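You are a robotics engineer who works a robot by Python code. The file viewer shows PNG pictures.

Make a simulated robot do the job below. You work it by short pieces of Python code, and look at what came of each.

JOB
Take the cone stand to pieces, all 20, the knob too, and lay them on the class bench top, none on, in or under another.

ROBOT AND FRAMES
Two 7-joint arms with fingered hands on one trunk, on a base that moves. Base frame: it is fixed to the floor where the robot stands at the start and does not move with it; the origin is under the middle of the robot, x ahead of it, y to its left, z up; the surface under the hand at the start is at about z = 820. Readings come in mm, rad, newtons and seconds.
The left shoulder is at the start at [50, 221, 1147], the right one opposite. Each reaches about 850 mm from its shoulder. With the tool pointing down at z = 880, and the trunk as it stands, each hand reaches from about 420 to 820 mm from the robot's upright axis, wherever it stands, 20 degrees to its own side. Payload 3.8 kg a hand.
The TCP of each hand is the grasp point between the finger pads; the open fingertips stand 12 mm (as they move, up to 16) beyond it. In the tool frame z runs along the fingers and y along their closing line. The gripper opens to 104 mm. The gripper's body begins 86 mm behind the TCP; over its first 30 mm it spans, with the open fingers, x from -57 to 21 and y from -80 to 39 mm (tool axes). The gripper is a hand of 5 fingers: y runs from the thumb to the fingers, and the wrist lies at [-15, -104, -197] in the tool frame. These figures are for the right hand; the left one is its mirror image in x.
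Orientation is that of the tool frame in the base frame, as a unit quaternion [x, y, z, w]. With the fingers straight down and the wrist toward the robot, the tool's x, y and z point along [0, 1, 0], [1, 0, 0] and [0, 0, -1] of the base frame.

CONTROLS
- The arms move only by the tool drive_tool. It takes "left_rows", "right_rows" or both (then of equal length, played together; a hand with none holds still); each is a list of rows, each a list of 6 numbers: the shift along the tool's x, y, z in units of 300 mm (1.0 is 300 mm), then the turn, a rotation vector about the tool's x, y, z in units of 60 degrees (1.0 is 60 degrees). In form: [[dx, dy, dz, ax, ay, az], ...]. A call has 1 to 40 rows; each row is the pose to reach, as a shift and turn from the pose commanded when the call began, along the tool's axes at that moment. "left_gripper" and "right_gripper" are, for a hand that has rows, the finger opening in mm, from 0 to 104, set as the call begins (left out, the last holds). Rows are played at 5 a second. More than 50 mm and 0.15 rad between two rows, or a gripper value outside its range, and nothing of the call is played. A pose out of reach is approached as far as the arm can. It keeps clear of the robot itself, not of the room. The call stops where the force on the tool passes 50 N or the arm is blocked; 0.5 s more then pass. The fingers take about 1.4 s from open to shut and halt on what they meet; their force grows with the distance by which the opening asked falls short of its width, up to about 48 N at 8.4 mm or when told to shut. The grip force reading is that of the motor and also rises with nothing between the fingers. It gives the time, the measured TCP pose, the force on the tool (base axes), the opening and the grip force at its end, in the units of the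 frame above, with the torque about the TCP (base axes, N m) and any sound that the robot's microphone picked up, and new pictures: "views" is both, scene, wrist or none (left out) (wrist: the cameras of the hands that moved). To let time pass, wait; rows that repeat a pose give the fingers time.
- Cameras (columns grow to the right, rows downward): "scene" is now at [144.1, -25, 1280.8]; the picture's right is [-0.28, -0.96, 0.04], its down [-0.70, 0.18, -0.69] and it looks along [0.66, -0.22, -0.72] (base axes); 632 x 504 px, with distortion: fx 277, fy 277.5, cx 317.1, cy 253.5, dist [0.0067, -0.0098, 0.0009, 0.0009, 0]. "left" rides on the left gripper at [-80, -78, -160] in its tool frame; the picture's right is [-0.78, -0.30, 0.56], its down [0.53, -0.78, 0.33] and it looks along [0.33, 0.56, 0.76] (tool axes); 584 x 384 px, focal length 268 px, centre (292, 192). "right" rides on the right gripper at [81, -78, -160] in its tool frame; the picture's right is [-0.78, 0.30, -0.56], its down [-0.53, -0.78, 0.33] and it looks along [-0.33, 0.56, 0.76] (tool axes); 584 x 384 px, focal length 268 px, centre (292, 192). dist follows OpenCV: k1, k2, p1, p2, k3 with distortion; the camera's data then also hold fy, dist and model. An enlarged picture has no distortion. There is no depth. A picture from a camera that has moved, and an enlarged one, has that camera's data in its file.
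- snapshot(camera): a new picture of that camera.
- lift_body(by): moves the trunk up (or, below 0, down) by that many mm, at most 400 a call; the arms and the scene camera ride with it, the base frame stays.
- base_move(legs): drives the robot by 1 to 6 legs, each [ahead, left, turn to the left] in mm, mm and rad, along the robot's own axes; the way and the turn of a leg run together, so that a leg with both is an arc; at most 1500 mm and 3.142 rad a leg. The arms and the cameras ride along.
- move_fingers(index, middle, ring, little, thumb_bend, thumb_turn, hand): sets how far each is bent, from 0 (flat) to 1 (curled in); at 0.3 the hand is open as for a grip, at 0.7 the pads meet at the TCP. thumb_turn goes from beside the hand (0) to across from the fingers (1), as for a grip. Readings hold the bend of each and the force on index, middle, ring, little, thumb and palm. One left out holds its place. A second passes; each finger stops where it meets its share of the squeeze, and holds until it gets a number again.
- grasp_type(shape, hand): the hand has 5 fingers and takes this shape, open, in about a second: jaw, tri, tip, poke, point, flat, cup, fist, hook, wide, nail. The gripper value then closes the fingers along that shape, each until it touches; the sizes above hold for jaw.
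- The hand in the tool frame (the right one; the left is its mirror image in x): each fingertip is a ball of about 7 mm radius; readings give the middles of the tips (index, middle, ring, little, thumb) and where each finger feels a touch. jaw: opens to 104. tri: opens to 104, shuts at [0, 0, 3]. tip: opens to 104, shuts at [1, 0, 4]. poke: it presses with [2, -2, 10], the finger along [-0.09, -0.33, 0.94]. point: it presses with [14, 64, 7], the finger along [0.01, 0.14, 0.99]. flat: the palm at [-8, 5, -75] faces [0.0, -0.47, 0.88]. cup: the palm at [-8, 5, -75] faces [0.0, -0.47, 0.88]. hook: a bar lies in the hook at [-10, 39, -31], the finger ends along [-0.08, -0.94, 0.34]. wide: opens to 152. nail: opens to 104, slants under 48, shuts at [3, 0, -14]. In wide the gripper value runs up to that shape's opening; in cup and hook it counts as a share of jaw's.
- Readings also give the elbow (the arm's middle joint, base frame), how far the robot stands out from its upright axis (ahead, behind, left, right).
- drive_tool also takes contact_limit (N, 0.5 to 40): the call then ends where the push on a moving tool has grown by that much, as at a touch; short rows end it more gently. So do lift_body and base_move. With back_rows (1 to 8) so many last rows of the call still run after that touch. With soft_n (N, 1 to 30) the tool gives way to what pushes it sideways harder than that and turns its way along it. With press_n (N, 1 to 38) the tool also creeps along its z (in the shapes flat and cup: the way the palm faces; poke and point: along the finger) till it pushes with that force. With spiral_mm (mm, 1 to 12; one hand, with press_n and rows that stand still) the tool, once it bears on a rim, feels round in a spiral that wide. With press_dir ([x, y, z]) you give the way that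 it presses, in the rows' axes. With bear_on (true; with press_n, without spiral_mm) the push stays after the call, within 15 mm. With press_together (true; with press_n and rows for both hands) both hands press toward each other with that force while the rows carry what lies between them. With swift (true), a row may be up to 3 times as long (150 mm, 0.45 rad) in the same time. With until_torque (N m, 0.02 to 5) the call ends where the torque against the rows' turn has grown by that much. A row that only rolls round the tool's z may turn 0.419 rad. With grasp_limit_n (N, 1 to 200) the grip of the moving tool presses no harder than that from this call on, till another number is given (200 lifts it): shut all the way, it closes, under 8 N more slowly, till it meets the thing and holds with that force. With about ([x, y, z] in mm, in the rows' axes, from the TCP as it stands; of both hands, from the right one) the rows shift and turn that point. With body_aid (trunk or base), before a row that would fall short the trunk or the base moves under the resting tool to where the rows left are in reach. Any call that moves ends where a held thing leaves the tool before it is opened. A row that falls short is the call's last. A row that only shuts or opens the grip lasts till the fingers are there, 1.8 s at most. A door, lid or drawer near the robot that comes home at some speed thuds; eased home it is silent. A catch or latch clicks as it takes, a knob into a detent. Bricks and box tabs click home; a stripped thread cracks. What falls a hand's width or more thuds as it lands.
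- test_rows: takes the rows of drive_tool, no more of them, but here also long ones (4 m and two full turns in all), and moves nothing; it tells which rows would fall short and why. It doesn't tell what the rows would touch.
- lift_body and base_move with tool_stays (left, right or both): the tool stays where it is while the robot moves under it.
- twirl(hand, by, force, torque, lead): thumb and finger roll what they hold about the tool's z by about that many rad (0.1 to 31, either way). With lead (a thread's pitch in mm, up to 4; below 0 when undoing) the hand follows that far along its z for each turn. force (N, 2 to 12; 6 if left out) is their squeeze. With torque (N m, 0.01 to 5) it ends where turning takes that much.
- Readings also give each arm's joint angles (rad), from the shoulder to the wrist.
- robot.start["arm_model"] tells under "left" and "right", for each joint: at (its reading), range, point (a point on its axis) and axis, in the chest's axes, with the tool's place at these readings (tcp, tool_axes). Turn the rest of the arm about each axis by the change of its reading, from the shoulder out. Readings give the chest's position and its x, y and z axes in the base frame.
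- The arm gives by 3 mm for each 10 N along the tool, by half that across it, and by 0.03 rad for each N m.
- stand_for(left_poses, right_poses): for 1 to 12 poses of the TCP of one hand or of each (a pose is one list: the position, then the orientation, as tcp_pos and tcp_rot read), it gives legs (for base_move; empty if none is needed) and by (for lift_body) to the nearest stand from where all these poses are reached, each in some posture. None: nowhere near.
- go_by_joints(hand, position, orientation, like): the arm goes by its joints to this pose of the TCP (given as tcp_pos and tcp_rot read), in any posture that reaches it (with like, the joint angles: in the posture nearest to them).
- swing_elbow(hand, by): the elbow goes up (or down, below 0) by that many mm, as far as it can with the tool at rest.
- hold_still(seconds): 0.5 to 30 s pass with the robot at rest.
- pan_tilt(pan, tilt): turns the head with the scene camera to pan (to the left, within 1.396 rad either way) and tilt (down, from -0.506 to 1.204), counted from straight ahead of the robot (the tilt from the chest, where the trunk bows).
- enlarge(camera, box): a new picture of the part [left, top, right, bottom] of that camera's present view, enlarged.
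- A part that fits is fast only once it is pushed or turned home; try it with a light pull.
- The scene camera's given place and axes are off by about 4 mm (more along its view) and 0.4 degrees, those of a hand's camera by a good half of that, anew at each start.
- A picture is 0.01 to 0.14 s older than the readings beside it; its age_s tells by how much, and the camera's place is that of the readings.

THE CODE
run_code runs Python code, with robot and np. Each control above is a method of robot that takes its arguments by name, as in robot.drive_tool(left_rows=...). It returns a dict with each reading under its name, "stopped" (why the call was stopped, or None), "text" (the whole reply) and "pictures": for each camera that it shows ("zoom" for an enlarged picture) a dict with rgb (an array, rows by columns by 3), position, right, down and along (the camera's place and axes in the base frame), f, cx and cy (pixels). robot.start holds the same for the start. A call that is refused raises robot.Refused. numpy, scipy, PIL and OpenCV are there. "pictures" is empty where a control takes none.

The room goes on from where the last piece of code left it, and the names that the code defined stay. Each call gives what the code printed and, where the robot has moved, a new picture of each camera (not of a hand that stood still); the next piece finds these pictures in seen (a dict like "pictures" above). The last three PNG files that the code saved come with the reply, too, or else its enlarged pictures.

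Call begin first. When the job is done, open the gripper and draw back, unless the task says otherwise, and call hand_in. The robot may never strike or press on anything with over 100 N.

Request:
begin()

```text
The code runs in /workdir/runs/start0.
time_s: 0.0
left_tcp_pos: [580.8, 179.1, 1196.3]
left_tcp_rot: [0.707, 0.707, 0.001, 0.0]
left_contact_force: [1.4, 1.1, 0.3]
left_wrist_torque: [-0.01, -0.02, -0.03]
left_width: 103.6
left_grasp_force: 0.1
left_shape: jaw
left_bend: [0.3, 0.3, 0.3, 0.3, 0.3, 0.97]
left_finger forces: [0.1, 0.0, 0.0, 0.0, 0.0, 0.0]
left_fingertips: [[-6.0, 57.5, 3.7], [10.8, 58.9, 3.4], [27.1, 59.7, 0.3], [42.8, 57.5, -19.2], [0.3, -58.7, 1.8]]
left_joint angles: [1.684, 0.555, -0.757, 1.511, 0.955, -1.887, 0.62]
left_elbow: [309.9, 358.6, 1162.4]
right_tcp_pos: [507.8, -266.1, 1132.4]
right_tcp_rot: [0.707, 0.708, 0.001, 0.0]
right_contact_force: [1.2, 0.2, 0.5]
right_wrist_torque: [-0.02, -0.02, 0.02]
right_width: 103.5
right_grasp_force: 0.0
right_shape: jaw
right_bend: [0.3, 0.3, 0.3, 0.3, 0.3, 0.97]
right_finger forces: [0.0, 0.0, 0.1, 0.0, 0.0, 0.1]
right_fingertips: [[5.5, 57.8, 2.4], [-10.4, 58.9, 3.9], [-27.4, 58.8, -0.9], [-43.0, 57.4, -19.1], [-0.1, -58.9, 1.6]]
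right_joint angles: [1.396, 0.99, -0.616, 1.937, -1.988, 1.801, -2.484]
right_elbow: [222.3, -458.1, 1114.6]
trunk travel left (down, up): [-225.0, 231.0]
robot x, y, heading: [0.8, 1.0, 0.003]
stands out: [656.0, 316.0, 438.0, 536.0]
chest position: [11.3, -0.1, 1152.6]
chest axes: [[0.99, 0.0, -0.1411], [0.0, 1.0, 0.0], [0.1411, 0.0, 0.99]]
head pan, tilt: [-0.29, 0.668]
at 0 s; pictures: scene, right, left
```

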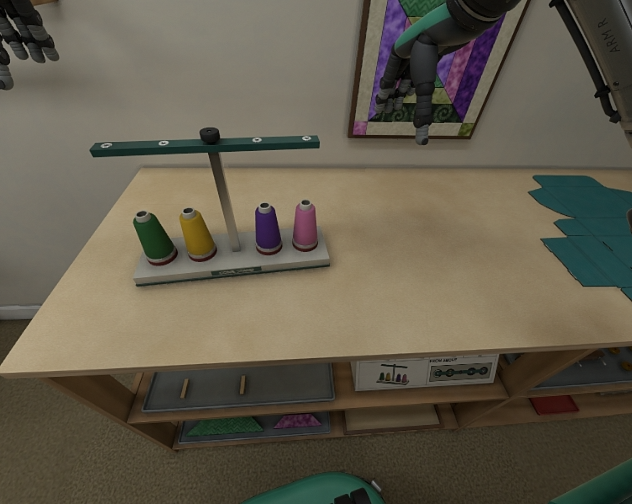

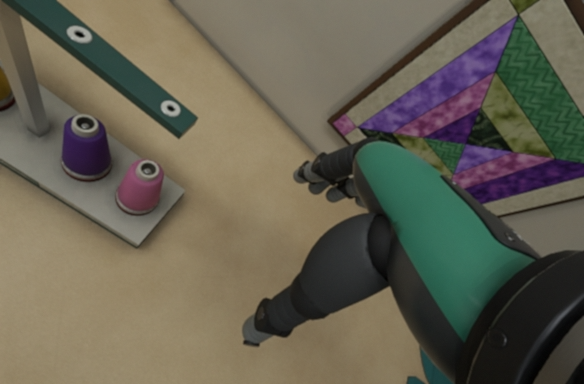

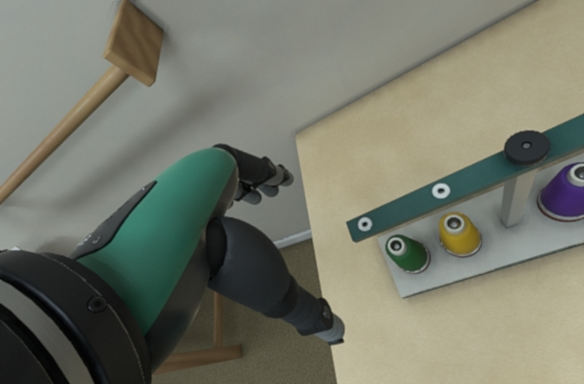

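```python
import json
print(robot.start.keys())
print(robot.start['arm_model'])
from PIL import Image
def save(p,name):
    Image.fromarray(p['rgb'] if isinstance(p,dict) else p).save(name)
r=robot.enlarge(camera='scene',box=[80,110,350,310]); save(r['pictures']['zoom'],'a.png'); print({k:v for k,v in r['pictures']['zoom'].items() if k!='rgb'}, r['pictures']['zoom']['rgb'].shape)
r=robot.enlarge(camera='scene',box=[345,335,505,405]); save(r['pictures']['zoom'],'b.png')
r=robot.enlarge(camera='scene',box=[120,180,240,300]); save(r['pictures']['zoom'],'c.png')
```

```text
dict_keys(['stopped', 'text', 'time_s', 'left_tcp_pos', 'left_tcp_rot', 'left_contact_force', 'left_wrist_torque', 'left_width', 'left_grasp_force', 'left_shape', 'left_bend', 'left_finger forces', 'left_fingertips', 'left_joint angles', 'left_elbow', 'right_tcp_pos', 'right_tcp_rot', 'right_contact_force', 'right_wrist_torque', 'right_width', 'right_grasp_force', 'right_shape', 'right_bend', 'right_finger forces', 'right_fingertips', 'right_joint angles', 'right_elbow', 'trunk travel left (down, up)', 'robot x, y, heading', 'stands out', 'chest position', 'chest axes', 'head pan, tilt', 'pictures', 'arm_model'])
{'left': {'at': [1.68459, 0.55536, -0.75712, 1.51198, 0.95522, -1.88688, 0.61924], 'range': [[-1.15192, 2.96706], [-0.40143, 2.56563], [-2.56563, 2.56563], [0.03491, 2.51327], [-2.86234, 2.86234], [-2.00713, 2.00713], [-3.00197, 3.00197]], 'point': [[39.6, 152.1, 0.2], [39.6, 221.1, 0.2], [113.6, 267.3, 8.7], [294.3, 357.9, 51.0], [353.0, 316.6, 133.1], [425.8, 193.6, 304.4], [464.7, 193.6, 265.5]], 'axis': [[0.0, -1.0, 0.0], [-0.1138, 0.0, 0.9935], [-0.8442, -0.5273, -0.0967], [0.459, -0.6176, -0.6387], [-0.3262, 0.5515, -0.7677], [-0.4096, -0.8144, -0.411], [-0.7083, 0.0001, 0.7059]], 'slides':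 [False, False, False, False, False, False, False], 'tcp': [557.0, 178.5, 123.8], 'tool_axes': [[-0.0001, 1.0, -0.0002], [0.99, 0.0001, 0.1409], [0.1409, -0.0002, -0.99]]}, 'right': {'at': [1.39557, 0.98995, -0.61523, 1.93766, -1.98863, 1.80083, -2.48378], 'range': [[-1.15192, 2.96706], [-0.40143, 2.56563], [-2.56563, 2.56563], [0.03491, 2.51327], [-2.86234, 2.86234], [-2.00713, 2.00713], [-3.00197, 3.00197]], 'point': [[39.6, -152.0, 0.2], [39.6, -221.1, 0.2], [87.0, -294.3, -8.1], [215.7, -455.8, -6.4], [277.3, -413.0, 72.8], [362.6, -280.2, 230.3], [401.6, -280.3, 191.5]], 'axis': [[0.0, -1.0, 0.0], [-0.1741, 0.0, -0.9847], [0.5404, -0.836, -0.0955], [-0.5717, -0.4481, 0.6872], [0.3824, 0.5955, 0.7065], [-0.4315, 0.7912, -0.4334], [0.7083, -0.0004, -0.7059]], 'slides': [False, False, False, False, False, False, False], 'tcp': [493.8, -265.3, 49.8], 'tool_axes': [[0.0002, 1.0, -0.0004], [0.99, -0.0001, 0.1409], [0.1409, -0.0004, -0.99]]}}
{'position': array([ 144.1,  -25. , 1280.8]), 'right': array([-0.2835, -0.9581,  0.0404]), 'down': array([-0.6983,  0.1774, -0.6935]), 'along': array([ 0.6573, -0.2248, -0.7193]), 'f': 644.4, 'cx': 555.3, 'cy': 354.4, 'age_s': 0.048} (504, 632, 3)
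at 0 s; pictures: a.png, b.png, c.png
```

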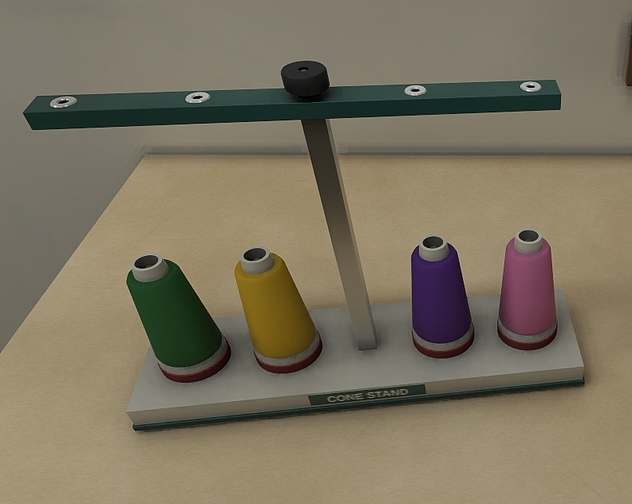

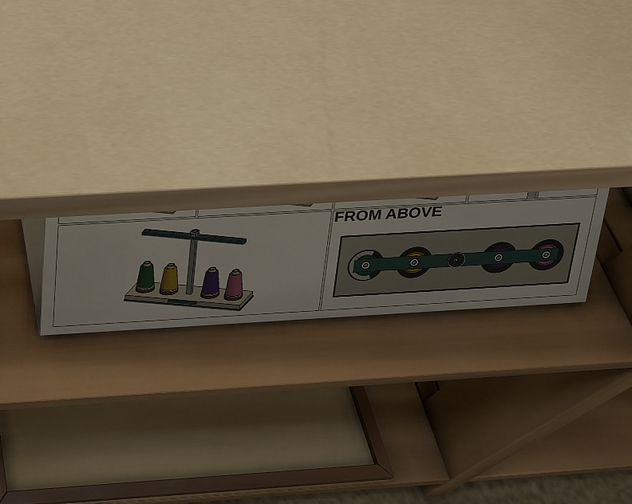

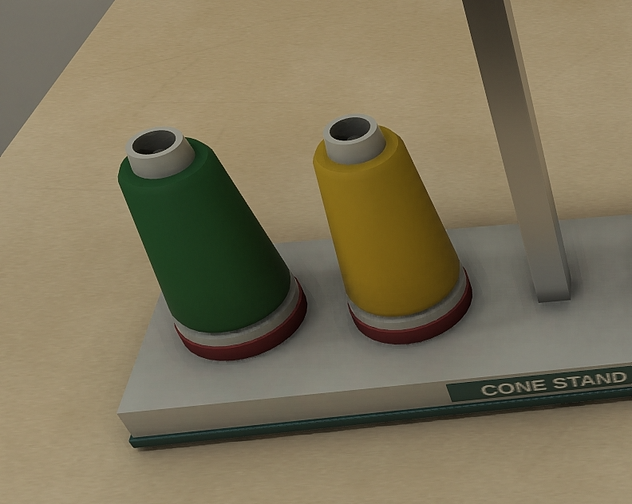

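```python
r=robot.pan_tilt(pan=-0.9,tilt=0.668); save(r['pictures']['scene'],'a.png')
r=robot.pan_tilt(pan=0.7,tilt=0.668); save(r['pictures']['scene'],'b.png')
r=robot.pan_tilt(pan=0.0,tilt=1.1); save(r['pictures']['scene'],'c.png')
print(r['text'])
print({k:v for k,v in r['pictures']['scene'].items() if k!='rgb'})
```

```text
time_s: 5.0
left_tcp_pos: [580.7, 179.1, 1196.4]
left_tcp_rot: [0.707, 0.707, 0.001, 0.0]
left_contact_force: [-1.3, 0.6, -0.1]
left_wrist_torque: [-0.02, 0.02, -0.02]
left_width: 103.6
left_grasp_force: 0.1
left_shape: jaw
left_bend: [0.3, 0.3, 0.3, 0.3, 0.3, 0.97]
left_finger forces: [0.0, 0.0, 0.0, 0.1, 0.0, 0.0]
left_fingertips: [[-6.0, 57.5, 3.7], [10.8, 58.9, 3.4], [27.1, 59.7, 0.3], [42.8, 57.5, -19.2], [0.3, -58.7, 1.8]]
left_joint angles: [1.684, 0.555, -0.757, 1.511, 0.955, -1.887, 0.62]
left_elbow: [309.9, 358.6, 1162.4]
right_tcp_pos: [507.7, -266.1, 1132.4]
right_tcp_rot: [0.707, 0.708, 0.001, 0.0]
right_contact_force: [0.3, -0.8, 0.2]
right_wrist_torque: [0.02, -0.04, 0.01]
right_width: 103.5
right_grasp_force: 0.0
right_shape: jaw
right_bend: [0.3, 0.3, 0.3, 0.3, 0.3, 0.97]
right_finger forces: [0.0, 0.0, 0.1, 0.1, 0.0, 0.0]
right_fingertips: [[5.5, 57.8, 2.4], [-10.4, 58.9, 3.9], [-27.4, 58.8, -0.9], [-43.0, 57.4, -19.1], [-0.1, -58.9, 1.6]]
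right_joint angles: [1.396, 0.99, -0.616, 1.937, -1.988, 1.801, -2.484]
right_elbow: [222.3, -458.1, 1114.6]
trunk travel left (down, up): [-225.0, 231.0]
robot x, y, heading: [0.8, 1.0, 0.003]
stands out: [656.0, 316.0, 438.0, 535.0]
chest position: [11.2, -0.1, 1152.6]
chest axes: [[0.99, 0.0, -0.1411], [0.0, 1.0, 0.0], [0.1411, 0.0, 0.99]]
head pan, tilt: [0.002, 1.101]
{'position': array([ 119.8,   -0. , 1250.9]), 'right': array([ 9.e-04, -1.e+00, -1.e-04]), 'down': array([-9.465e-01, -8.000e-04, -3.228e-01]), 'along': array([ 3.228e-01,  4.000e-04, -9.465e-01]), 'f': 277.0, 'cx': 317.1, 'cy': 253.5, 'fy': 277.5, 'dist': array([ 0.0067, -0.0098,  0.0009,  0.0009,  0.    ]), 'model': 'radial', 'age_s': 0.051}
at 5 s; pictures: scene, a.png, b.png, c.png
```

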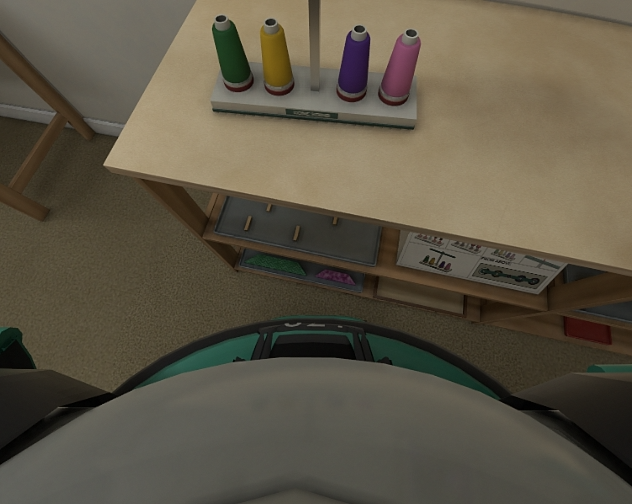

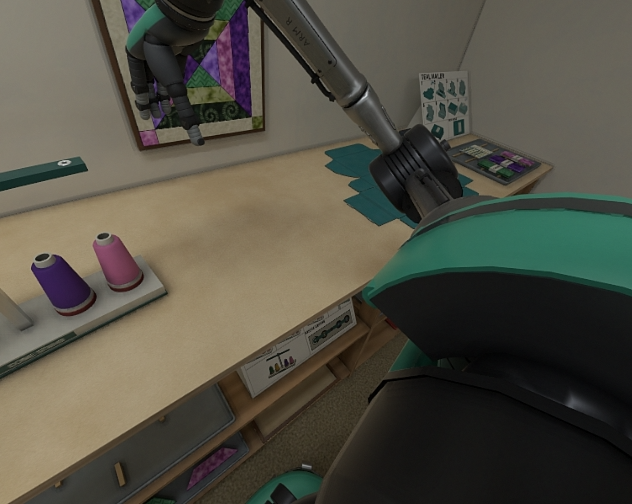

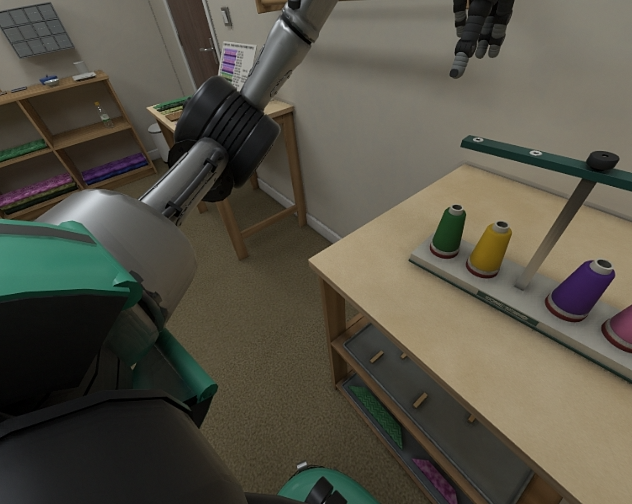

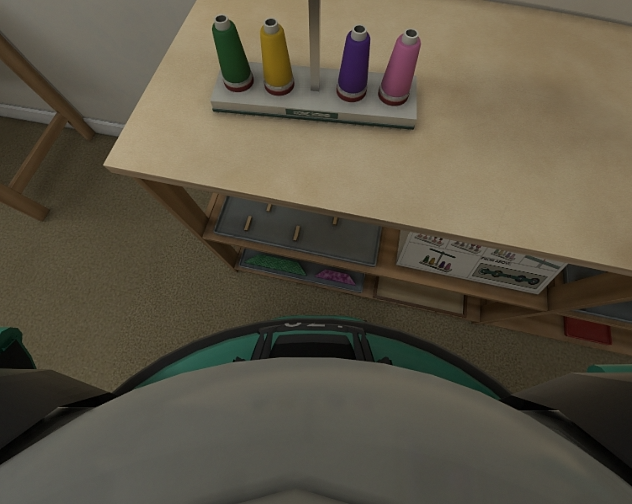

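```python
r=robot.pan_tilt(pan=1.39,tilt=0.2); save(r['pictures']['scene'],'a.png')
r=robot.pan_tilt(pan=-1.39,tilt=0.2); save(r['pictures']['scene'],'b.png')
r=robot.pan_tilt(pan=-0.3,tilt=1.2)
r=robot.enlarge(camera='scene',box=[280,180,500,300]); save(r['pictures']['zoom'],'c.png')
```

```text
at 11 s; pictures: scene, a.png, b.png, c.png
```

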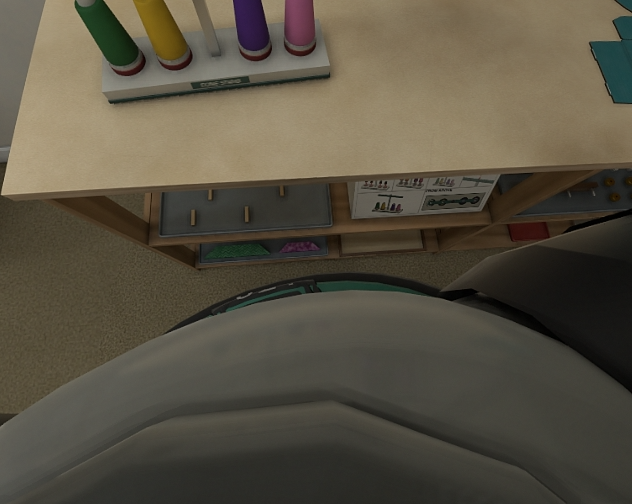

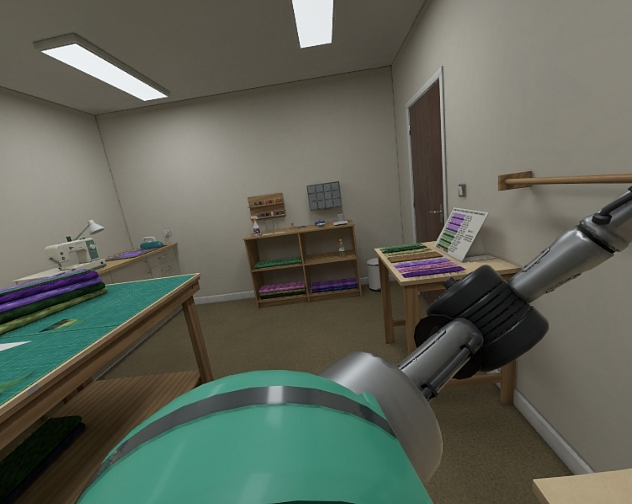

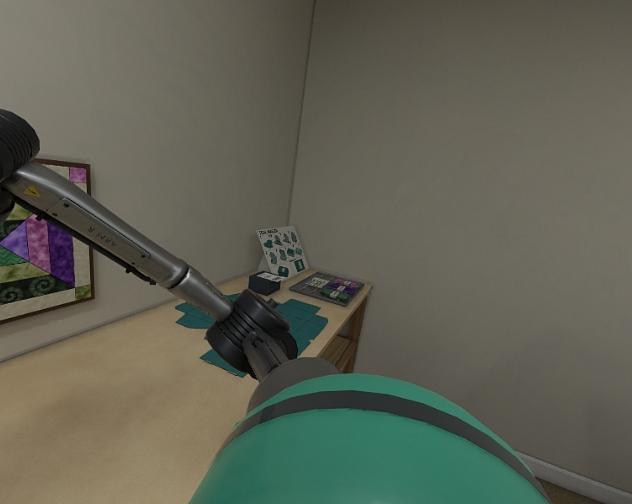

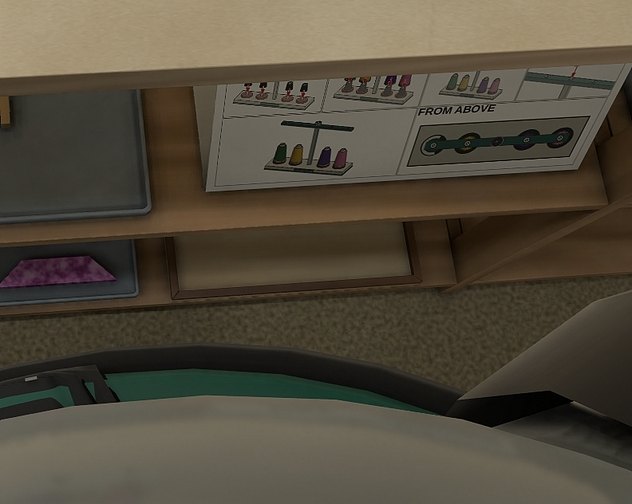

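```python
import cv2
from scipy.spatial.transform import Rotation as Rot
def ray(p,u,v):
    x=(u-p['cx'])/p['f']; y=(v-p['cy'])/p.get('fy',p['f'])
    if 'dist' in p:
        q=cv2.undistortPoints(np.array([[[x,y]]],float),np.eye(3),np.array(p['dist'],float))[0,0]; x,y=q
    d=np.array(p['right'])*x+np.array(p['down'])*y+np.array(p['along'])
    return np.array(p['position'],float),d/np.linalg.norm(d)
def onz(p,u,v,z):
    o,d=ray(p,u,v); return o+d*(z-o[2])/d[2]
def proj(p,X):
    d=np.array(X,float)-p['position']; x=d@p['right']/(d@p['along']); y=d@p['down']/(d@p['along'])
    if 'dist' in p:
        k1,k2,p1,p2,k3=p['dist']; r2=x*x+y*y; f=1+k1*r2+k2*r2*r2+k3*r2**3
        x,y=x*f+2*p1*x*y+p2*(r2+2*x*x), y*f+p1*(r2+2*y*y)+2*p2*x*y
    return np.array([p['cx']+p['f']*x,p['cy']+p.get('fy',p['f'])*y])
def tri(obs):
    A=np.zeros((3,3));b=np.zeros(3);rs=[]
    for p,u,v in obs:
        o,d=ray(p,u,v);M=np.eye(3)-np.outer(d,d);A+=M;b+=M@o;rs.append((o,M))
    X=np.linalg.solve(A,b)
    return X,[round(float(np.linalg.norm(M@(X-o))),1) for o,M in rs]
np.set_printoptions(precision=1,suppress=True,linewidth=150)
S0=robot.start['pictures']
for n,uv in dict(bench_fl=(2,374),bench_fr=(631,343),bench_bl=(141,168),bench_br=(631,169),bfl=(136,286),bfr=(330,266),teal1=(541,240),teal2=(584,286),teal3=(528,192)).items(): print(n,onz(S0['scene'],*uv,820))
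print('knob',tri([(S0['scene'],209.5,131),(S0['left'],526,146)]))
print('eye4',tri([(S0['scene'],307,139.5),(S0['right'],170,107)]))
print('eye3',tri([(S0['scene'],257,141),(S0['right'],79,34)]))
print('eye1',tri([(S0['scene'],106,145.5),(S0['left'],365,224)]))
print('green',tri([(S0['scene'],142,214),(S0['left'],396,245)]))
print('yellow',tri([(S0['scene'],188.5,211),(S0['left'],453,223)]))
print('purple',tri([(S0['scene'],264.5,206),(S0['right'],85,124)]))
print('pink',tri([(S0['scene'],305,203),(S0['right'],148,168)]))
r=robot.base_move(legs=[[-230,0,0]]); print(r['stopped'],r['robot x, y, heading'])
r=robot.lift_body(by=-200); print(r['text'])
r=robot.pan_tilt(pan=-0.35,tilt=0.5)
```

```text
bench_fl [436.1 388.1 820. ]
bench_fr [ 199.6 -671.7  820. ]
bench_bl [1058.5  261.8  820. ]
bench_br [  694.8 -1402.4   820. ]
bfl [568.4 210.6 820. ]
bfr [ 521.2 -185.9  820. ]
teal1 [ 471.  -735.4  820. ]
teal2 [ 327.6 -707.3  820. ]
teal3 [ 658.4 -880.   820. ]
knob (array([ 593.2,    4.6, 1101.6]), [0.8, 0.8])
eye4 (array([ 582.8, -144.5, 1081.5]), [1.4, 1.4])
eye3 (array([ 590.3,  -63.9, 1082.6]), [0.9, 0.9])
eye1 (array([ 608.6,  151.4, 1086.9]), [1.1, 1.1])
green (array([609.8, 151.2, 959.7]), [0.9, 0.9])
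yellow (array([601.9,  73.5, 958.1]), [0.1, 0.1])
purple (array([589.7, -64.5, 954.3]), [0.3, 0.3])
pink (array([ 583.1, -143.8,  952.9]), [0.2, 0.2])
None [-231.0, -0.3, 0.002]
time_s: 16.6
left_tcp_pos: [347.8, 178.8, 998.4]
left_tcp_rot: [0.707, 0.707, 0.003, 0.001]
left_contact_force: [-0.2, -0.6, 0.8]
left_wrist_torque: [0.05, -0.02, 0.01]
left_width: 103.5
left_grasp_force: 0.2
left_shape: jaw
left_bend: [0.3, 0.3, 0.3, 0.3, 0.3, 0.97]
left_finger forces: [0.0, 0.1, 0.0, 0.0, 0.0, 0.0]
left_fingertips: [[-6.0, 57.5, 3.7], [10.8, 58.9, 3.4], [27.1, 59.7, 0.3], [42.8, 57.5, -19.2], [0.3, -58.7, 1.8]]
left_joint angles: [2.171, 0.698, -0.805, 1.749, 1.213, -2.014, 0.813]
left_elbow: [141.6, 392.6, 954.9]
right_tcp_pos: [277.1, -264.6, 935.2]
right_tcp_rot: [0.707, 0.707, 0.002, 0.004]
right_contact_force: [-0.3, 0.2, -1.0]
right_wrist_torque: [-0.02, 0.01, 0.0]
right_width: 103.7
right_grasp_force: 0.0
right_shape: jaw
right_bend: [0.3, 0.3, 0.3, 0.3, 0.3, 0.97]
right_finger forces: [0.0, 0.0, 0.1, 0.0, 0.0, 0.1]
right_fingertips: [[5.5, 57.8, 2.4], [-10.4, 58.9, 3.9], [-27.4, 58.8, -0.9], [-43.0, 57.4, -19.1], [-0.1, -58.9, 1.6]]
right_joint angles: [1.806, 1.117, -0.499, 2.142, -1.759, 1.946, -2.351]
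right_elbow: [53.7, -474.9, 897.1]
trunk travel left (down, up): [-25.0, 431.0]
robot x, y, heading: [-230.7, -0.3, 0.002]
stands out: [654.0, 358.0, 472.0, 556.0]
chest position: [-126.0, 0.7, 922.9]
chest axes: [[0.8876, 0.0011, -0.4607], [-0.0013, 1.0, -0.0001], [0.4607, 0.0007, 0.8876]]
head pan, tilt: [-0.298, 1.199]
at 18 s; pictures: scene, right, left
```

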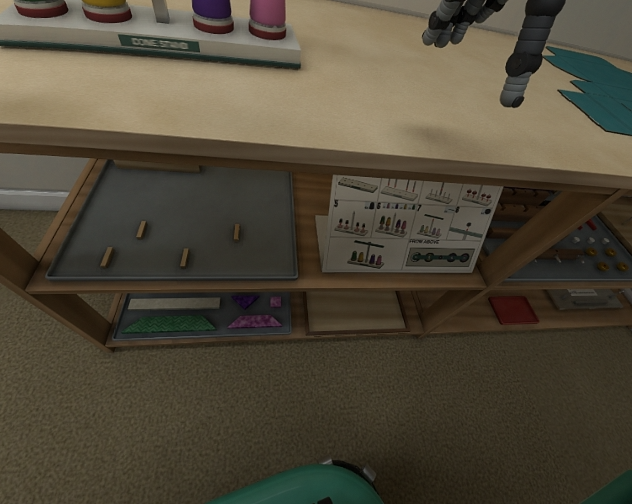

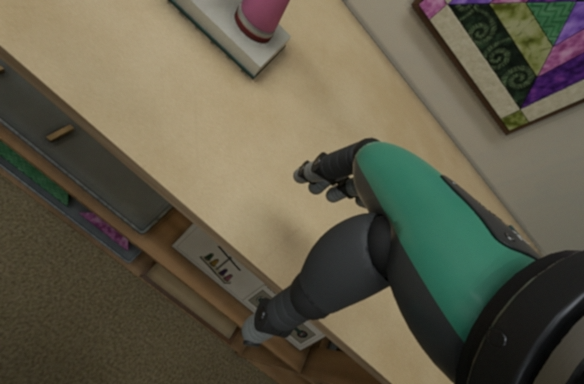

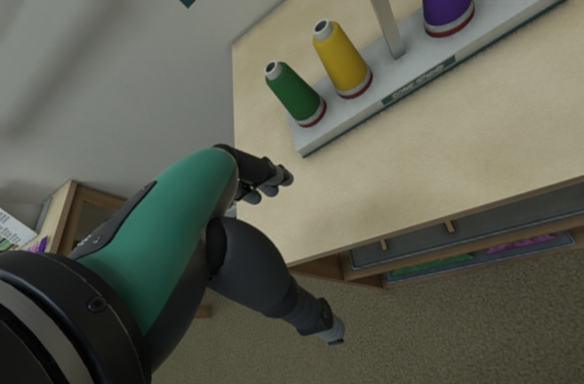

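```python
r=robot.enlarge(camera='scene',box=[320,165,510,280]); save(r['pictures']['zoom'],'a.png')
r=robot.enlarge(camera='scene',box=[325,170,425,245]); save(r['pictures']['zoom'],'b.png')
r=robot.enlarge(camera='scene',box=[408,170,508,245]); save(r['pictures']['zoom'],'c.png')
```

```text
at 18 s; pictures: a.png, b.png, c.png
```

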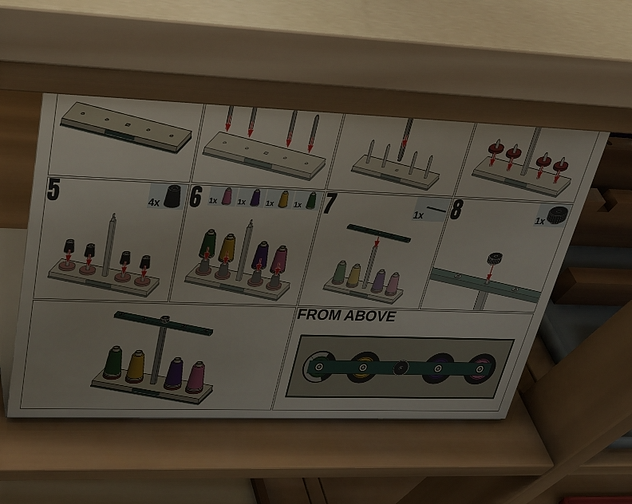

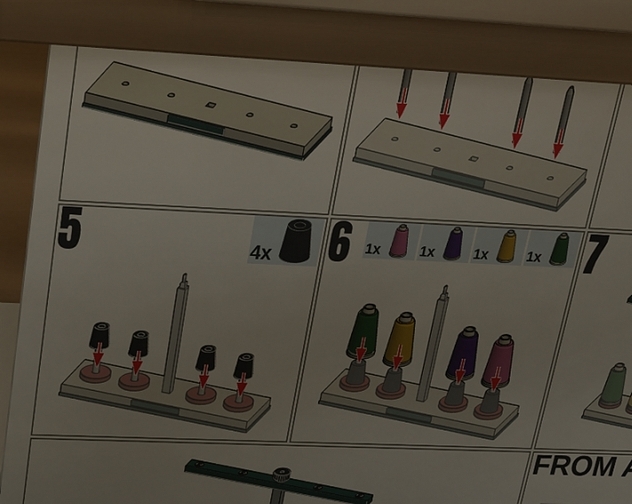

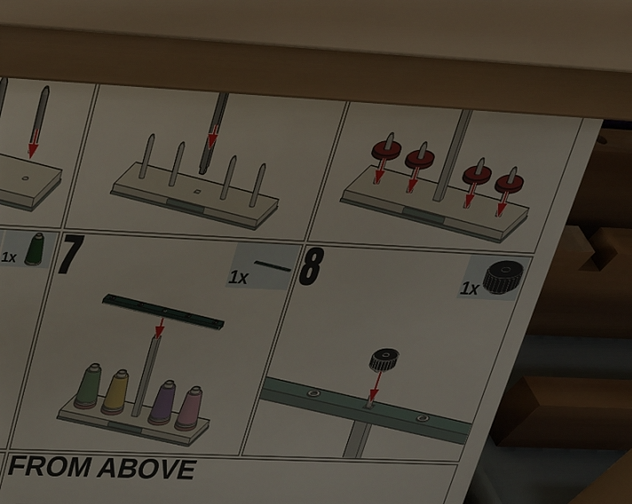

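```python
r=robot.pan_tilt(pan=0.0,tilt=-0.2); LOW=r['pictures']['scene']; save(LOW,'a.png')
print(proj(LOW,[593,4,1100]),proj(LOW,[593,4,830]))
u,v=proj(LOW,[593,4,1090]); r=robot.enlarge(camera='scene',box=[int(u-50),int(v-40),int(u+50),int(v+40)]); LK=r['pictures']['zoom']; save(LK,'b.png')
r=robot.pan_tilt(pan=-0.35,tilt=0.95); p=r['pictures']['scene']; print(p['position'])
r=robot.enlarge(camera='scene',box=[310,0,530,150]); save(r['pictures']['zoom'],'c.png')
```

```text
[315.5 155.6] [315.8 297.5]
[ 19.6 -24.9 985.9]
at 21 s; pictures: scene, a.png, b.png, c.png
```

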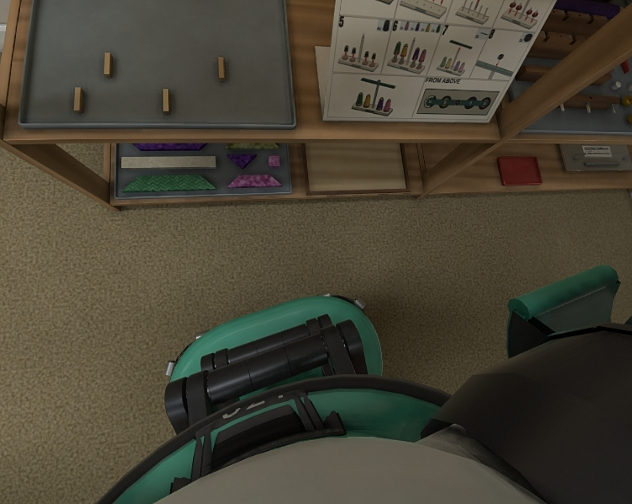

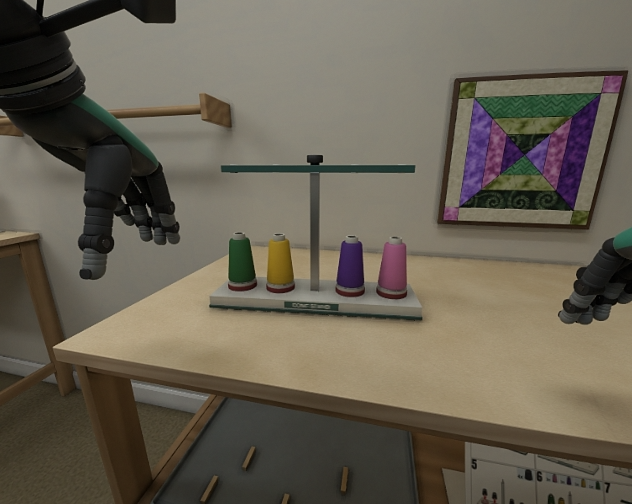

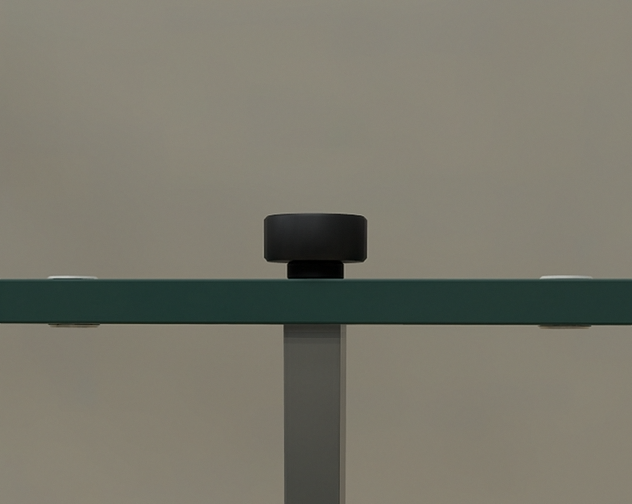

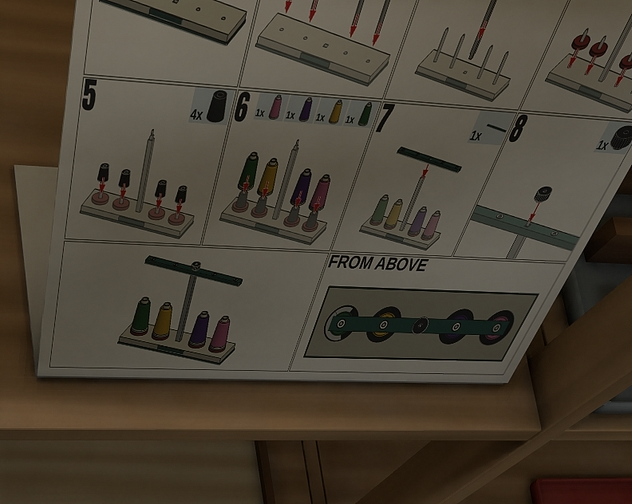

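```python
r=robot.pan_tilt(pan=0.0,tilt=-0.2); LOW=r['pictures']['scene']; print(LOW['position'])
r=robot.enlarge(camera='scene',box=[200,225,325,325]); LA=r['pictures']['zoom']; save(LA,'a.png')
r=robot.enlarge(camera='scene',box=[305,225,430,325]); LB=r['pictures']['zoom']; save(LB,'b.png')
r=robot.enlarge(camera='scene',box=[205,140,425,330]); LC=r['pictures']['zoom']; save(LC,'c.png')
def onx(p,u,v,x):
    o,d=ray(p,u,v); return o+d*(x-o[0])/d[0]
for n,uv in dict(ktl=(264,216),ktr=(367,216),kbl=(264,260),nl=(288,270),nr=(344,270),armtop=(316,279),armbot=(316,324),ml=(284,400),mr=(346,400)).items(): print(n,onx(LK,*uv,594))
```

```text
[  80.6    0.3 1069.6]
ktl [ 594.    19.4 1100.6]
ktr [ 594.    -9.2 1100.6]
kbl [ 594.    19.5 1089. ]
nl [ 594.    12.8 1086.3]
nr [ 594.    -2.9 1086.3]
armtop [ 594.     5.  1083.9]
armbot [ 594.     5.  1071.8]
ml [ 594.    14.2 1051. ]
mr [ 594.    -3.5 1051. ]
at 23 s; pictures: scene, a.png, b.png, c.png
```

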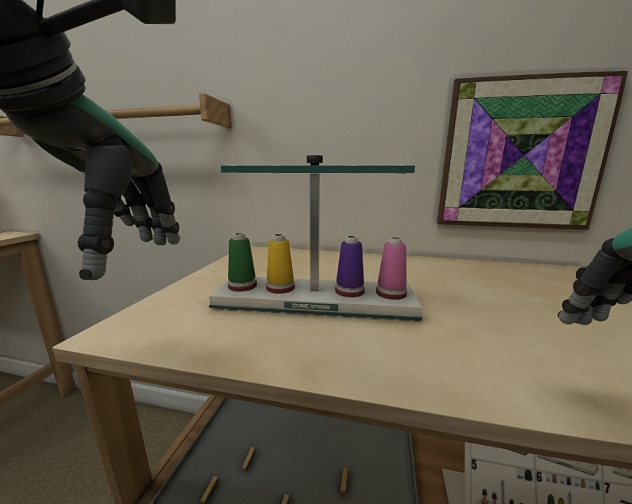

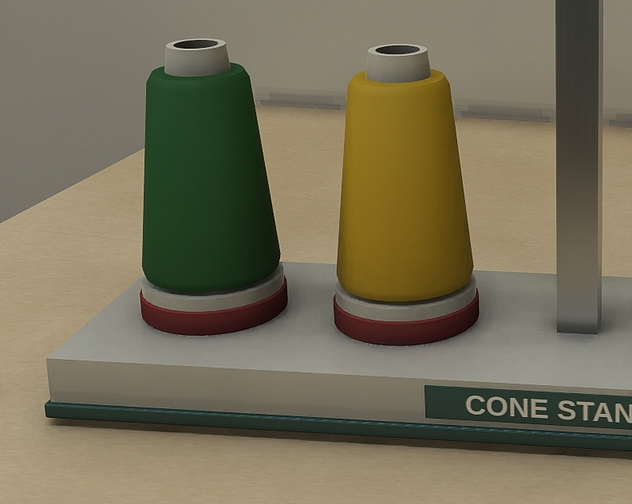

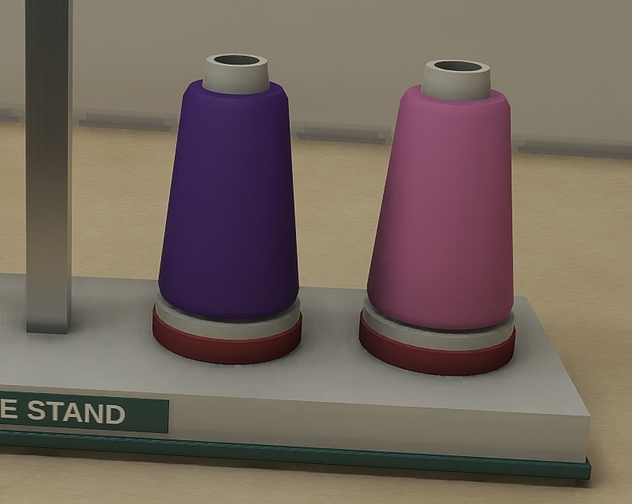

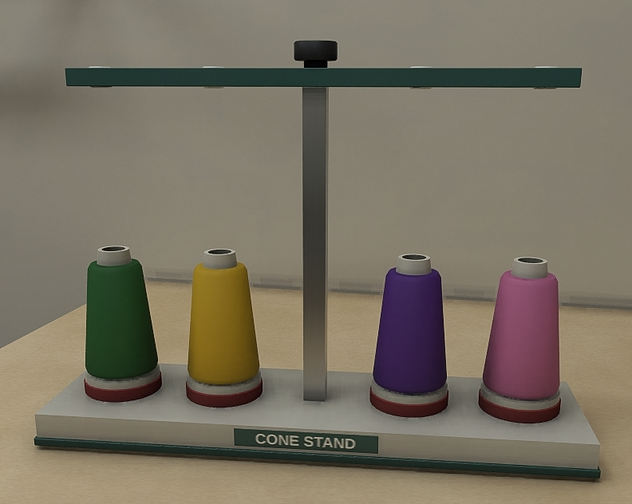

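```python
ST={}
def upd(r):
    ST.update({k:v for k,v in r.items() if k not in('pictures','text')}); return r
def pose(h): return np.array(ST[h+'_tcp_pos'],float),Rot.from_quat(ST[h+'_tcp_rot'])
def brief(r,h='right'):
    print('t',r.get('time_s'),'stop',r['stopped'],'pos',r.get(h+'_tcp_pos'),'rot',r.get(h+'_tcp_rot'),'F',r.get(h+'_contact_force'),'T',r.get(h+'_wrist_torque'),'w',r.get(h+'_width'),'gf',r.get(h+'_grasp_force'),'ff',r.get(h+'_finger forces'))
    ex=[l for l in r['text'].split('\n') if l.split(':')[0] not in KNOWN]
    if ex: print('   ',ex)
KNOWN=set(robot.start.keys())
R0=Rot.from_matrix(np.array([[0,1,0],[1,0,0],[0,0,-1]],float).T)
def Rz(deg): return Rot.from_euler('z',deg,degrees=True)
def mkrows(h,wps,step=30,astep=0.12,hold=0):
    p0,r0=pose(h); rows=[]; pc,rc=p0,r0
    for p,r in wps:
        p=pc if p is None else np.array(p,float); r=rc if r is None else r
        rv=(rc.inv()*r).as_rotvec()
        n=max(1,int(np.ceil(np.linalg.norm(p-pc)/step)),int(np.ceil(np.linalg.norm(rv)/astep)))
        for i in range(1,n+1):
            pi=pc+(p-pc)*i/n; ri=rc*Rot.from_rotvec(rv*i/n)
            rows.append([float(x) for x in list(r0.inv().apply(pi-p0)/300)+list((r0.inv()*ri).as_rotvec()/np.radians(60))])
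        pc,rc=p,r
    return rows+[rows[-1]]*hold
def path(h,wps,step=30,astep=0.12,hold=0,grip=None,quiet=False,**kw):
    rows=mkrows(h,wps,step,astep,hold)
    assert len(rows)<=40,len(rows)
    a={h+'_rows':rows}
    if grip is not None: a[h+'_gripper']=grip
    r=upd(robot.drive_tool(**a,**kw))
    if not quiet or r['stopped']: brief(r,h)
    return r
def go(h,p=None,R=None,**kw): return path(h,[(p,R)],**kw)
def rel(h,d,**kw): return go(h,pose(h)[0]+np.array(d,float),None,**kw)
def grip(h,w,n=1,quiet=False,**kw):
    r=upd(robot.drive_tool(**{h+'_rows':[[0]*6]*n,h+'_gripper':w},**kw))
    if not quiet or r['stopped']: brief(r,h)
    return r
def test(h,wps):
    r=robot.test_rows(**{h+'_rows':mkrows(h,wps,step=200,astep=0.6)}); print(r['text'])
def zoom(cam,X,half=40,name=None):
    p=robot.snapshot(camera=cam)['pictures'][cam]; u,v=proj(p,X); H,W=p['rgb'].shape[:2]
    hw=half*W/H
    l=int(np.clip(u-hw,0,W-2*hw)); t=int(np.clip(v-half,0,H-2*half))
    z=robot.enlarge(camera=cam,box=[l,t,int(l+2*hw),int(t+2*half)])['pictures']['zoom']
    if name: save(z,name)
    return z
r=upd(robot.lift_body(by=200)); brief(r)
r=upd(robot.base_move(legs=[[230,0,0]])); brief(r); print(r['robot x, y, heading'], r['left_tcp_pos'])
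r=upd(robot.pan_tilt(pan=-0.1,tilt=0.5))
for s in ['tri','nail','tip']:
    r=upd(robot.grasp_type(shape=s,hand='right')); print(s,r['right_fingertips'],r['right_bend'],r['right_width'])
    for w in [50,30,8,0]:
        r=grip('right',w,quiet=True); print('  ',w,r['right_width'],r['right_fingertips'],r['right_bend'],r['right_grasp_force'])
r=grip('right',50)
```

```text
t 26.1 stop None pos [279.1, -265.1, 1130.3] rot [0.707, 0.707, -0.001, 0.0] F [0.0, -0.2, -0.4] T [0.03, 0.01, 0.01] w 103.7 gf 0.1 ff [0.0, 0.0, 0.0, 0.0, 0.0, 0.0]
t 28.7 stop None pos [504.1, -264.0, 1132.5] rot [0.707, 0.708, 0.0, 0.001] F [-0.5, -0.3, -0.3] T [0.02, -0.03, 0.01] w 103.7 gf 0.1 ff [0.0, 0.1, 0.1, 0.0, 0.0, 0.0]
[-1.9, -2.4, 0.004] [576.3, 180.8, 1195.6]
tri [[8.1, 58.1, 3.3], [-9.4, 58.3, 3.7], [-24.5, -6.9, -50.3], [-36.0, -9.1, -55.9], [-0.1, -58.9, 1.6]] [0.31, 0.3, 0.92, 0.92, 0.3, 0.97] 102.1
   50 48.9 [[9.4, 32.6, 3.5], [-9.6, 32.0, 3.8], [-25.1, -6.6, -55.9], [-36.4, -7.7, -62.6], [0.5, -32.6, 2.8]] [0.51, 0.51, 0.95, 0.96, 0.52, 1.0] 0.1
   30 28.1 [[8.1, 22.1, 4.2], [-9.6, 22.0, 3.9], [-25.0, -6.3, -55.2], [-36.4, -7.7, -62.6], [0.1, -23.4, 2.8]] [0.58, 0.59, 0.95, 0.96, 0.59, 1.0] 0.0
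   8 7.9 [[9.1, 10.9, 3.9], [-9.3, 10.6, 2.7], [-24.6, -7.0, -55.6], [-36.8, -7.7, -62.4], [0.2, -8.5, 1.8]] [0.67, 0.68, 0.95, 0.96, 0.67, 1.0] 0.1
   0 0.0 [[9.2, 3.2, 3.0], [-9.7, 0.7, 2.1], [-25.0, -6.3, -58.0], [-35.8, -8.5, -64.3], [1.0, 3.5, -1.7]] [0.71, 0.72, 0.97, 0.98, 0.76, 1.0] 47.9
nail [[2.7, 53.8, 4.6], [-9.4, -5.1, -46.7], [-25.0, -6.3, -58.0], [-35.8, -8.2, -62.8], [-1.3, -54.9, 2.9]] [0.34, 0.93, 0.97, 0.97, 0.35, 0.99] 91.4
   50 50.7 [[0.6, 31.6, -11.9], [-9.6, -3.9, -46.6], [-23.5, -6.6, -55.6], [-34.7, -8.2, -61.9], [0.7, -33.2, -13.0]] [0.58, 0.93, 0.95, 0.96, 0.38, 1.0] 0.1
   30 30.3 [[2.0, 21.6, -13.5], [-9.6, -3.9, -46.6], [-24.0, -7.5, -54.6], [-36.0, -8.7, -61.4], [0.9, -23.2, -15.5]] [0.71, 0.93, 0.95, 0.96, 0.5, 1.0] 0.0
   8 7.8 [[4.1, 10.7, -14.3], [-9.6, -3.9, -46.6], [-24.7, -7.7, -55.0], [-35.6, -8.1, -61.9], [2.7, -12.4, -16.6]] [0.74, 0.93, 0.95, 0.96, 0.5, 1.0] 0.0
   0 0.0 [[4.0, 4.0, -14.0], [-8.3, -4.0, -48.3], [-24.7, -7.1, -56.1], [-35.6, -8.1, -61.9], [3.5, -6.7, -14.3]] [0.76, 0.93, 0.95, 0.96, 0.52, 1.0] 47.6
tip [[0.1, 53.7, 4.4], [-9.6, -4.0, -47.4], [-24.7, -7.1, -56.1], [-35.6, -8.1, -61.9], [0.4, -56.2, 3.1]] [0.33, 0.93, 0.95, 0.96, 0.34, 0.99] 93.9
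   50 49.5 [[0.5, 30.4, 4.6], [-9.6, -4.0, -47.4], [-25.4, -7.2, -55.0], [-35.6, -8.1, -61.9], [0.1, -32.3, 2.6]] [0.51, 0.93, 0.95, 0.96, 0.51, 1.0] 0.0
   30 29.5 [[0.0, 21.2, 4.2], [-8.0, -3.9, -46.9], [-23.6, -6.9, -54.7], [-35.2, -8.1, -60.3], [-0.3, -22.5, 2.7]] [0.58, 0.93, 0.95, 0.96, 0.59, 1.0] 0.0
   8 8.4 [[1.3, 10.7, 4.4], [-8.0, -4.2, -47.6], [-24.6, -6.9, -54.3], [-35.5, -8.0, -61.8], [-0.5, -12.0, 3.0]] [0.67, 0.93, 0.95, 0.96, 0.66, 1.0] 0.1
   0 0.3 [[1.6, 3.8, 4.3], [-8.0, -4.2, -47.6], [-24.6, -6.9, -54.3], [-36.5, -8.1, -61.4], [0.1, -5.5, 2.8]] [0.69, 0.93, 0.95, 0.96, 0.7, 1.0] 42.3
t 50.0 stop None pos [505.1, -263.1, 1130.7] rot [0.707, 0.708, 0.0, 0.001] F [-0.7, 0.0, 0.3] T [-0.02, 0.02, 0.01] w 48.2 gf 0.0 ff [0.0, 0.0, 0.1, 0.1, 0.0, 0.0]
    ['left_mean force: [0.06, 0.13, 0.2]', 'right_mean force: [0.17, 0.18, -0.11]', "right joints allow a turn about the tool's z of: [2.269, -0.524]"]
at 50 s; pictures: scene, right, left
```

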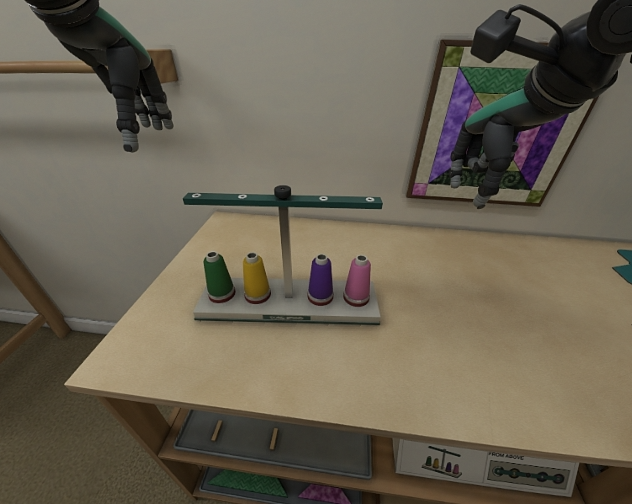

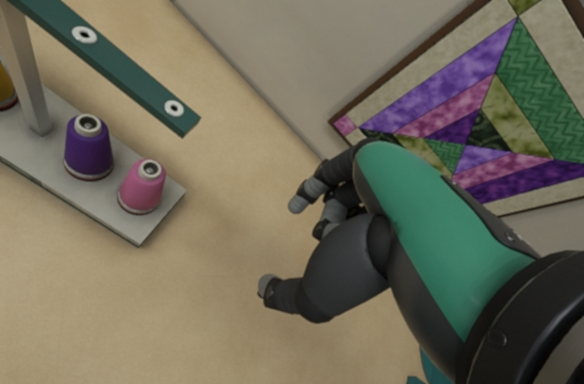

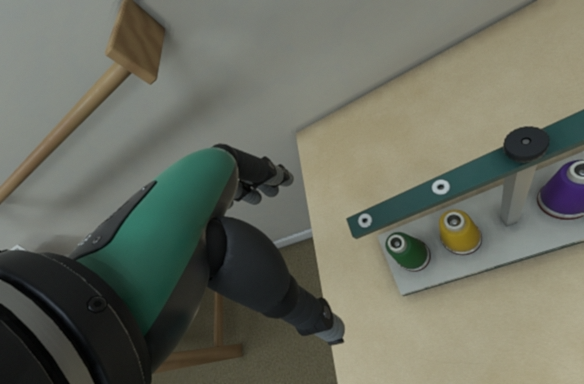

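```python
r=go('left',[560,340,1170],R0)
r=go('right',[540,-150,1170],R0,hold=1)
V1=robot.snapshot(camera='right')['pictures']['right']; save(V1,'a.png')
K1=zoom('right',[594,5,1101],40,'b.png')
r=go('right',[594,5,1150],R0,hold=1)
K2=zoom('right',[594,5,1101],40,'c.png')
print(proj(K1,[594,5,1101]),proj(K2,[594,5,1101]), r['right_joint angles'])
```

```text
t 51.7 stop None pos [559.7, 338.3, 1170.4] rot [0.707, 0.708, 0.001, 0.0] F [0.0, 0.6, 0.0] T [0.02, 0.01, 0.03] w 103.5 gf 0.0 ff [0.0, 0.0, 0.0, 0.0, 0.0, 0.0]
    ["left joints allow a turn about the tool's z of: [1.396, -1.92]"]
t 53.4 stop None pos [539.1, -151.5, 1172.4] rot [0.707, 0.708, 0.0, 0.001] F [0.1, 0.9, 0.0] T [0.0, 0.03, -0.02] w 48.5 gf 0.0 ff [0.1, 0.0, 0.1, 0.0, 0.1, 0.1]
    ["right joints allow a turn about the tool's z of: [1.745, -0.524]"]
t 55.2 stop None pos [594.5, 7.8, 1148.6] rot [0.707, 0.708, 0.0, 0.001] F [-0.8, 0.0, 0.0] T [-0.02, 0.01, -0.01] w 48.5 gf 0.2 ff [0.0, 0.0, 0.0, 0.0, 0.1, 0.0]
    ["right joints allow a turn about the tool's z of: [1.047, -0.698]"]
[296.7 196.4] [296.3 194.8] [1.833, 0.218, -1.133, 1.306, -2.152, 1.703, -2.208]
at 55 s; pictures: scene, right, left, a.png, b.png, c.png
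```

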